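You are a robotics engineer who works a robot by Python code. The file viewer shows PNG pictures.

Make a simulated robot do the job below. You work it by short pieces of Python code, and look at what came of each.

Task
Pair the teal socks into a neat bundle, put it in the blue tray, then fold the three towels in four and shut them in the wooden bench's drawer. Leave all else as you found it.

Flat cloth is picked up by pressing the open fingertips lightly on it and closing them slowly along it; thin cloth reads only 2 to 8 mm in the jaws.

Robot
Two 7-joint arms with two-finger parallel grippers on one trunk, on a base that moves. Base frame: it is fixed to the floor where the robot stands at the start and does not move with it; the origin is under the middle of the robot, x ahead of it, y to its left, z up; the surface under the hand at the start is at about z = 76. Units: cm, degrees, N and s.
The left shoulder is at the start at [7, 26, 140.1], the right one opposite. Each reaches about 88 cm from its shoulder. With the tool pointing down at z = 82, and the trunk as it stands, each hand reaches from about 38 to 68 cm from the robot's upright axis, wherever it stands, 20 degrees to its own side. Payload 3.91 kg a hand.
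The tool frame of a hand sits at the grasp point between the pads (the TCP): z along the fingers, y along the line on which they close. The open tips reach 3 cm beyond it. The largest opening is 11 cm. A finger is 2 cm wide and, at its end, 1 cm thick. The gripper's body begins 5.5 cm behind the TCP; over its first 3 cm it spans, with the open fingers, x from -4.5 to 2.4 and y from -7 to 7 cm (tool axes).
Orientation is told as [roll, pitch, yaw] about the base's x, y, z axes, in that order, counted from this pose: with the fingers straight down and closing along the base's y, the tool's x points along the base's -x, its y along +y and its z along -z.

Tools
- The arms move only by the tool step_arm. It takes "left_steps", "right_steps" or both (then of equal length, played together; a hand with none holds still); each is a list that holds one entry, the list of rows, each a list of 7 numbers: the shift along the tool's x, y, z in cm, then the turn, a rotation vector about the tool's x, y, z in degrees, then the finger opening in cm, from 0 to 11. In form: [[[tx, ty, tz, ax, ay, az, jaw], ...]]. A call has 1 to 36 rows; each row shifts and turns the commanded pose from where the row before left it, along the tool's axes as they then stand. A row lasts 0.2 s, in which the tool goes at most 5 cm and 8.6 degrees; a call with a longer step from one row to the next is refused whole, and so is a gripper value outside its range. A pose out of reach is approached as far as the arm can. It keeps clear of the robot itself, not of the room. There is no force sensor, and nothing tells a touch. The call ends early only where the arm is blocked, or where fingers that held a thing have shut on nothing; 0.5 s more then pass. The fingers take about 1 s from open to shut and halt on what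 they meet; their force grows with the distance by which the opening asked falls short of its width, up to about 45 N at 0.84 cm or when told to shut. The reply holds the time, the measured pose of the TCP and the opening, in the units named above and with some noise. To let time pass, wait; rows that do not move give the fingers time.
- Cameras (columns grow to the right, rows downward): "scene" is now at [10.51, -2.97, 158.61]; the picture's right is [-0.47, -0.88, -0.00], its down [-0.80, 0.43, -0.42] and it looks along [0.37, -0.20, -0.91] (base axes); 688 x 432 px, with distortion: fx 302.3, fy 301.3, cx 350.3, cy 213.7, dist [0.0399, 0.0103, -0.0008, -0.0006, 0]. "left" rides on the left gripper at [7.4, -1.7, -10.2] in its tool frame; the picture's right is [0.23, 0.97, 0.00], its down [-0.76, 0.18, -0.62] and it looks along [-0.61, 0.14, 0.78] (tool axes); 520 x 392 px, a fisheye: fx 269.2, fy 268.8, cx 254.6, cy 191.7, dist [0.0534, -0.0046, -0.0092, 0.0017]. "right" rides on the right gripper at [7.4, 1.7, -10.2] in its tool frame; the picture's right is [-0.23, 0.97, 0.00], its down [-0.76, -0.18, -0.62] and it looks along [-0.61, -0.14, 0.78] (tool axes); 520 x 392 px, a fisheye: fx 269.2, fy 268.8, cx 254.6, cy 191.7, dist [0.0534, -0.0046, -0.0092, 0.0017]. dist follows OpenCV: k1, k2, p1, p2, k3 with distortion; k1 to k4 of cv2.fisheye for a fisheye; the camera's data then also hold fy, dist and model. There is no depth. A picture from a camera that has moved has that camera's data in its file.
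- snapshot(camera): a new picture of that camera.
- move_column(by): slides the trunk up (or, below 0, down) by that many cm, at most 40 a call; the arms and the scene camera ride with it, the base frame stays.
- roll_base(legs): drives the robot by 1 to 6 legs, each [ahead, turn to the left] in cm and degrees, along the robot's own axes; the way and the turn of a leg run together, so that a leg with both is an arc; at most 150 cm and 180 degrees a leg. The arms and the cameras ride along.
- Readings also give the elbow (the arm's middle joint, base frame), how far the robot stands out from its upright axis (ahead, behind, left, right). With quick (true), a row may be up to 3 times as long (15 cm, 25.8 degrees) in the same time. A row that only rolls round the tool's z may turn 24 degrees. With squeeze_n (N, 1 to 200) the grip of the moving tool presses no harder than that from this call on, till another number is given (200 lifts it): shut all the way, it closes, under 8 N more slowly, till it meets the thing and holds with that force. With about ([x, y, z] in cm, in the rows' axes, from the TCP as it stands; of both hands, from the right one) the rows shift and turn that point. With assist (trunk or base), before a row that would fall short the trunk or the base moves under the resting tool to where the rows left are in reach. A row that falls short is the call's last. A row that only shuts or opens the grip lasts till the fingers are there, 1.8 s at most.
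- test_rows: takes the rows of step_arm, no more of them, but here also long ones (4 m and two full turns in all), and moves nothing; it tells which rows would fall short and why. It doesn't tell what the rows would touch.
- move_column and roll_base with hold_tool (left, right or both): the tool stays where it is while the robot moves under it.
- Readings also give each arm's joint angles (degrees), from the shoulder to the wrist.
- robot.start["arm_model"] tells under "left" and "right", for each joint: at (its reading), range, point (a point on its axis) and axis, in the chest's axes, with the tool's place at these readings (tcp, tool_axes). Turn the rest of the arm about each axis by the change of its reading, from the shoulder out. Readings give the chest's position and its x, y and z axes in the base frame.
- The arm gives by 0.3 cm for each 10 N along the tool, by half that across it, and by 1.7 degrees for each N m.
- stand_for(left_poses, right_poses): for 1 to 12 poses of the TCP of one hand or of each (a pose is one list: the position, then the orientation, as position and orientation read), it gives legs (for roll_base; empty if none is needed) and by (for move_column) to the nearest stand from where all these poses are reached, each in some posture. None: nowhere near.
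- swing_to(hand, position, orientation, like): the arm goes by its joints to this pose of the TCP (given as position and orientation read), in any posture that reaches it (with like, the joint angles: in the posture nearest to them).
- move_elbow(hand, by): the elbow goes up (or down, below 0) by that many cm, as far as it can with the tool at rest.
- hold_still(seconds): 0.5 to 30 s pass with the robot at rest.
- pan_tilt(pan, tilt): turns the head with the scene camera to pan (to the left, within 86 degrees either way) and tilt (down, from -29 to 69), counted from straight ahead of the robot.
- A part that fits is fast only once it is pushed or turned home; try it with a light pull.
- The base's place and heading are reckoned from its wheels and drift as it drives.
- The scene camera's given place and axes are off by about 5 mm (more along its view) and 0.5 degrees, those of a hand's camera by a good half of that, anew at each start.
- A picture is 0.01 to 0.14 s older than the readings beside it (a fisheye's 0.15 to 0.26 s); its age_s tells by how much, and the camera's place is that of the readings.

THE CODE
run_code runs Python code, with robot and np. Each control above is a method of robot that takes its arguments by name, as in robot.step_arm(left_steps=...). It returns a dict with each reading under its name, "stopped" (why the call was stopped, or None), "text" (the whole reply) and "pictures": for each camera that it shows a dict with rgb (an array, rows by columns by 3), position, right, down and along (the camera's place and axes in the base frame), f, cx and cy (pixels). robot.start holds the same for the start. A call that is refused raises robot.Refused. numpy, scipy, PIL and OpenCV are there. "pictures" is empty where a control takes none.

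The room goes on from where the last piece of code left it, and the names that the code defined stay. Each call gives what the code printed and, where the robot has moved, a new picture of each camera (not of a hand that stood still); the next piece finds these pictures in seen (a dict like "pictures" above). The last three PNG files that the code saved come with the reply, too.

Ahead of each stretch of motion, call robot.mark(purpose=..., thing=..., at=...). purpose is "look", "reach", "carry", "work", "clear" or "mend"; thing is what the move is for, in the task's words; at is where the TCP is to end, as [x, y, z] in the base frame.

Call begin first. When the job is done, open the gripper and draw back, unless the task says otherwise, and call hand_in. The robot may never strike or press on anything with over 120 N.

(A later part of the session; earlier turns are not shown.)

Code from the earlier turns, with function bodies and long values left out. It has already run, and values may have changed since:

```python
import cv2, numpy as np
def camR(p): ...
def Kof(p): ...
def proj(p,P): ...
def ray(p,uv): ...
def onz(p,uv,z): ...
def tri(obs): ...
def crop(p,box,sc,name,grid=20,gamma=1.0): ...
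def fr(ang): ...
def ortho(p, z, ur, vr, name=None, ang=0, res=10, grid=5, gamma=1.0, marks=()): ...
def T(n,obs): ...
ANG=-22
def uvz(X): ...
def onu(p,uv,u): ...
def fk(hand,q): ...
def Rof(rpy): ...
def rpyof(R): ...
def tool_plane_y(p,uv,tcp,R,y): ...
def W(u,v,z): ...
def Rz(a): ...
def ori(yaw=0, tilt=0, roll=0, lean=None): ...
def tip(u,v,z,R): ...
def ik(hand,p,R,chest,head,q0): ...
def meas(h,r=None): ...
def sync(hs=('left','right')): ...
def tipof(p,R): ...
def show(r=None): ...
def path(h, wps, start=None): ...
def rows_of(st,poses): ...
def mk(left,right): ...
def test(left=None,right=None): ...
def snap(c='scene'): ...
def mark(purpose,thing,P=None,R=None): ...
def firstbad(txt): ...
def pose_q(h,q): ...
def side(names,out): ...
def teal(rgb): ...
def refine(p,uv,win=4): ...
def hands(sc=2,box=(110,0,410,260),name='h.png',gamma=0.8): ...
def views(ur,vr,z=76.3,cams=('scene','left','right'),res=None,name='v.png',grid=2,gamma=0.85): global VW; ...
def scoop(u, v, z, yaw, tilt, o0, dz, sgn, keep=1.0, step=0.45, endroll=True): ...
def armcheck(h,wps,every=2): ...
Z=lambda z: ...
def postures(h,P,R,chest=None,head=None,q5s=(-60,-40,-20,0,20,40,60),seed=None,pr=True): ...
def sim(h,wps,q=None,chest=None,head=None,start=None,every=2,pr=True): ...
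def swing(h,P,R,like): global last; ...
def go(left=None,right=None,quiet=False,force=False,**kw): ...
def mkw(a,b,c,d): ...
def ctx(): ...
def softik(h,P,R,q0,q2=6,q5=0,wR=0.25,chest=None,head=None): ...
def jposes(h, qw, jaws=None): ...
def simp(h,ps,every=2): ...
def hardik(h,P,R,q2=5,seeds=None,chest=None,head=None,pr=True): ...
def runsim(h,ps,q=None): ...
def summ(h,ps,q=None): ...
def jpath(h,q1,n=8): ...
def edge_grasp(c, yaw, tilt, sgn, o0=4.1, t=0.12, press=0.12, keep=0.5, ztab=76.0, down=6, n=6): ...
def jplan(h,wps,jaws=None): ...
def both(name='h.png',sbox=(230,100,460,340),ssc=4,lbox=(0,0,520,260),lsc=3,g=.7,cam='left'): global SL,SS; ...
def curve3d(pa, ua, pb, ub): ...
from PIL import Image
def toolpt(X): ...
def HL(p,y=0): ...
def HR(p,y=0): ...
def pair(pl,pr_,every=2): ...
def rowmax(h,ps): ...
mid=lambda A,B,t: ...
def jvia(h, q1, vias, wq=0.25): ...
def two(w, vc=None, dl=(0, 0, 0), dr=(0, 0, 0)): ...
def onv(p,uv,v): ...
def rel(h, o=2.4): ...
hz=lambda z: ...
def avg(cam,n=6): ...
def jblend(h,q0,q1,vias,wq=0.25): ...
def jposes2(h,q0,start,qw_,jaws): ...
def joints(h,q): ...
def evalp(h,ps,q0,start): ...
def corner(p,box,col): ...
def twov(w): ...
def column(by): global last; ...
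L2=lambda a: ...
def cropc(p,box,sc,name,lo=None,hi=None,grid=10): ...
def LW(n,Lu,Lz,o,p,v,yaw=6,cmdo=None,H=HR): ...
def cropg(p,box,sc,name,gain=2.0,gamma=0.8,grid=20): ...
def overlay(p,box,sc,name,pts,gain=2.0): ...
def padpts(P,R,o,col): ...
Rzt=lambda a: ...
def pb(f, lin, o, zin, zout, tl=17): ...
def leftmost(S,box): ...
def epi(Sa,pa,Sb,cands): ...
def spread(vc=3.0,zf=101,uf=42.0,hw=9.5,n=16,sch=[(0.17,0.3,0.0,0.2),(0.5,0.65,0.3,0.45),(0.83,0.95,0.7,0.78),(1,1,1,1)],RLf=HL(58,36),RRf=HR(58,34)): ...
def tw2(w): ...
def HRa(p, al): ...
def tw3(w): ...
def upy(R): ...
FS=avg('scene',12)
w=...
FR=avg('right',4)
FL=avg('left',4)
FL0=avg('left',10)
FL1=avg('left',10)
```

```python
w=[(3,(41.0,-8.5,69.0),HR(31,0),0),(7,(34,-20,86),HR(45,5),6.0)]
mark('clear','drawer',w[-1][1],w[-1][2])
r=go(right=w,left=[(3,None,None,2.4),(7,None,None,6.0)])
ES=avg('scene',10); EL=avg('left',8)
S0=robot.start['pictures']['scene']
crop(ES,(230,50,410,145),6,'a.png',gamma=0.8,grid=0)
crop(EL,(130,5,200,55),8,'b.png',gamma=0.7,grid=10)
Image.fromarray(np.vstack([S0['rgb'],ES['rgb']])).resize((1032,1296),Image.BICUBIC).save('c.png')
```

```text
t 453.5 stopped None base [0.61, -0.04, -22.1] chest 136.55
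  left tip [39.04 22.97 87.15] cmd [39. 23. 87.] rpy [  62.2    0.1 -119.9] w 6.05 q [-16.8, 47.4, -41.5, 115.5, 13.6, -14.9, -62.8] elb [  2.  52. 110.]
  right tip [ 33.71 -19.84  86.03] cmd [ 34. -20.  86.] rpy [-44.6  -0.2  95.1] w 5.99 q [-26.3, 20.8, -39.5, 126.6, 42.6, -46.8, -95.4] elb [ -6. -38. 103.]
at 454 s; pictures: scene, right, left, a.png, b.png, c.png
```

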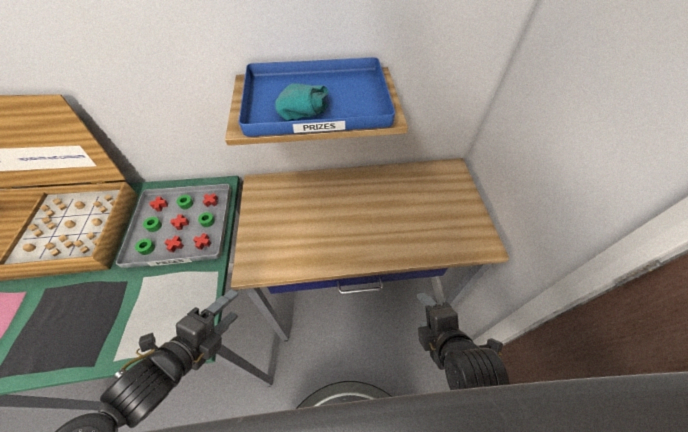

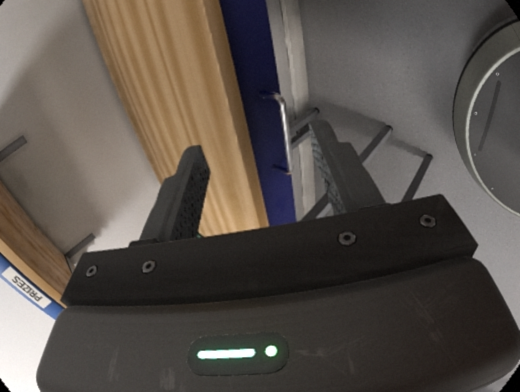

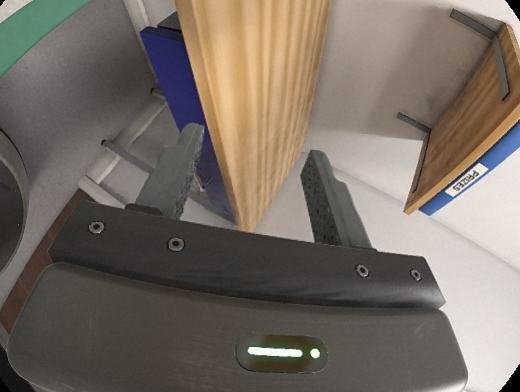

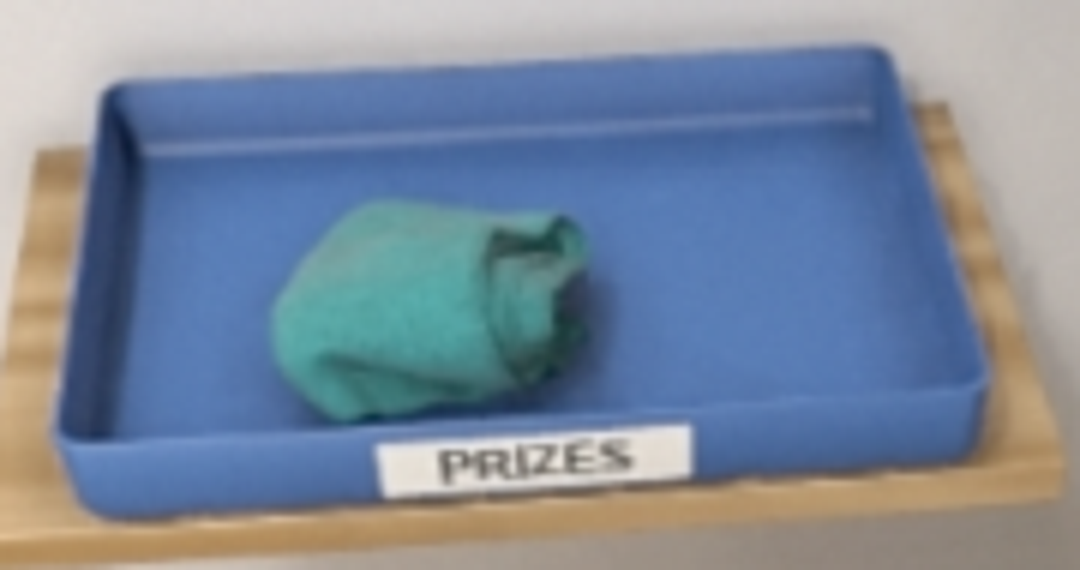

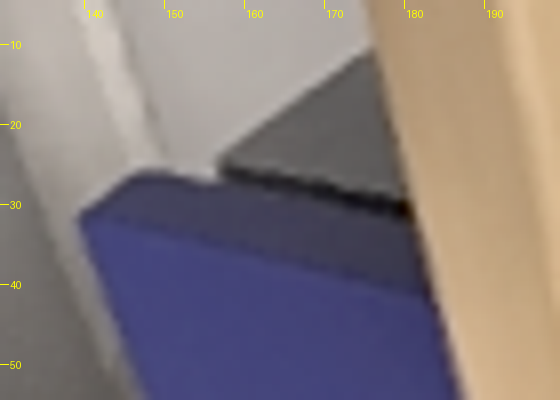

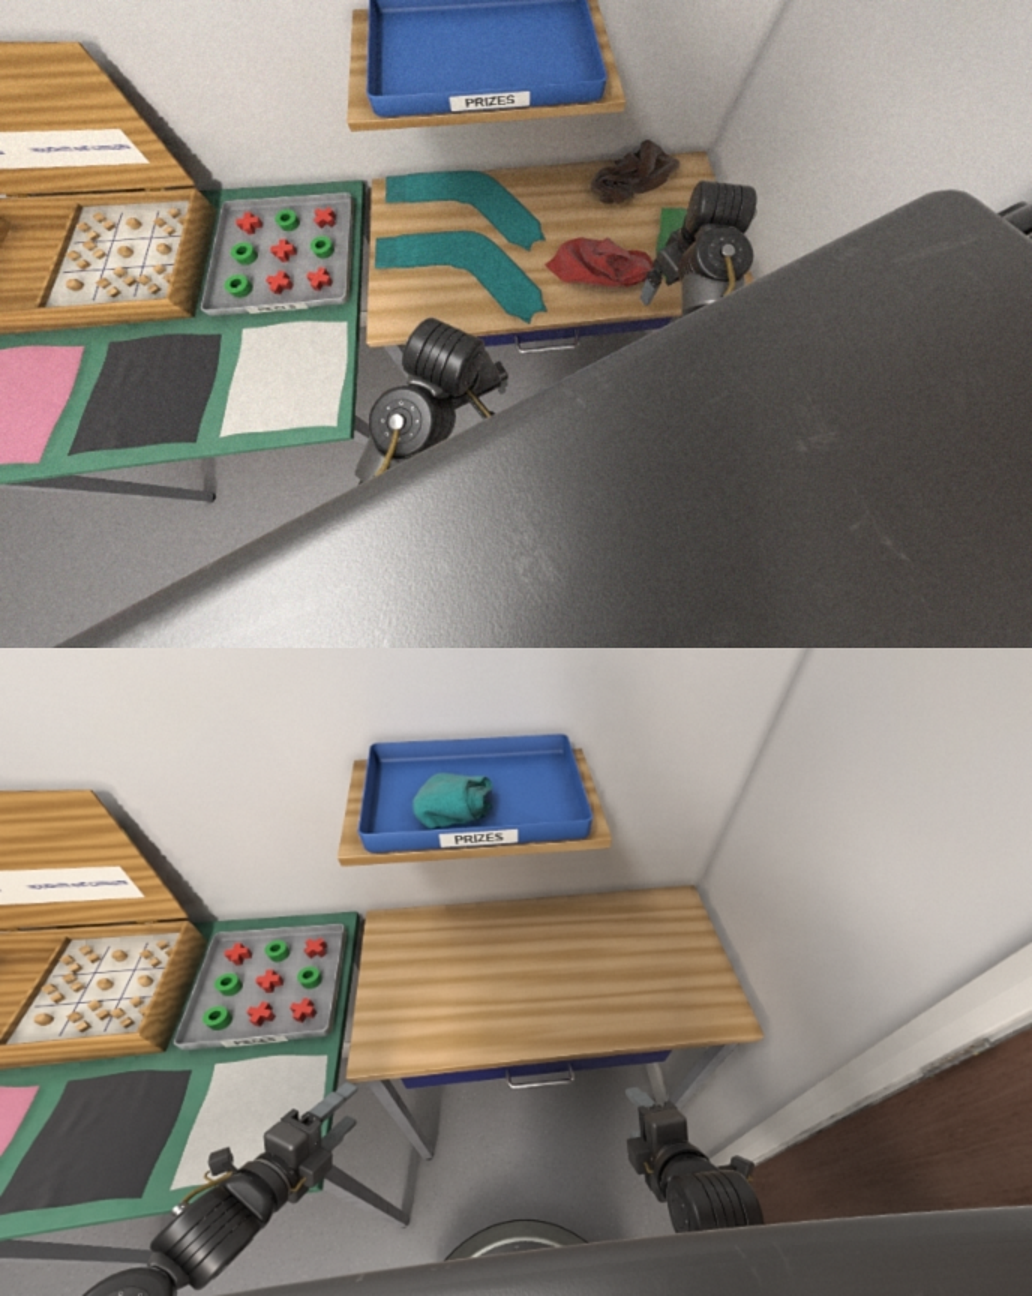

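Request:
hand_in()

```text
Handed in.
```

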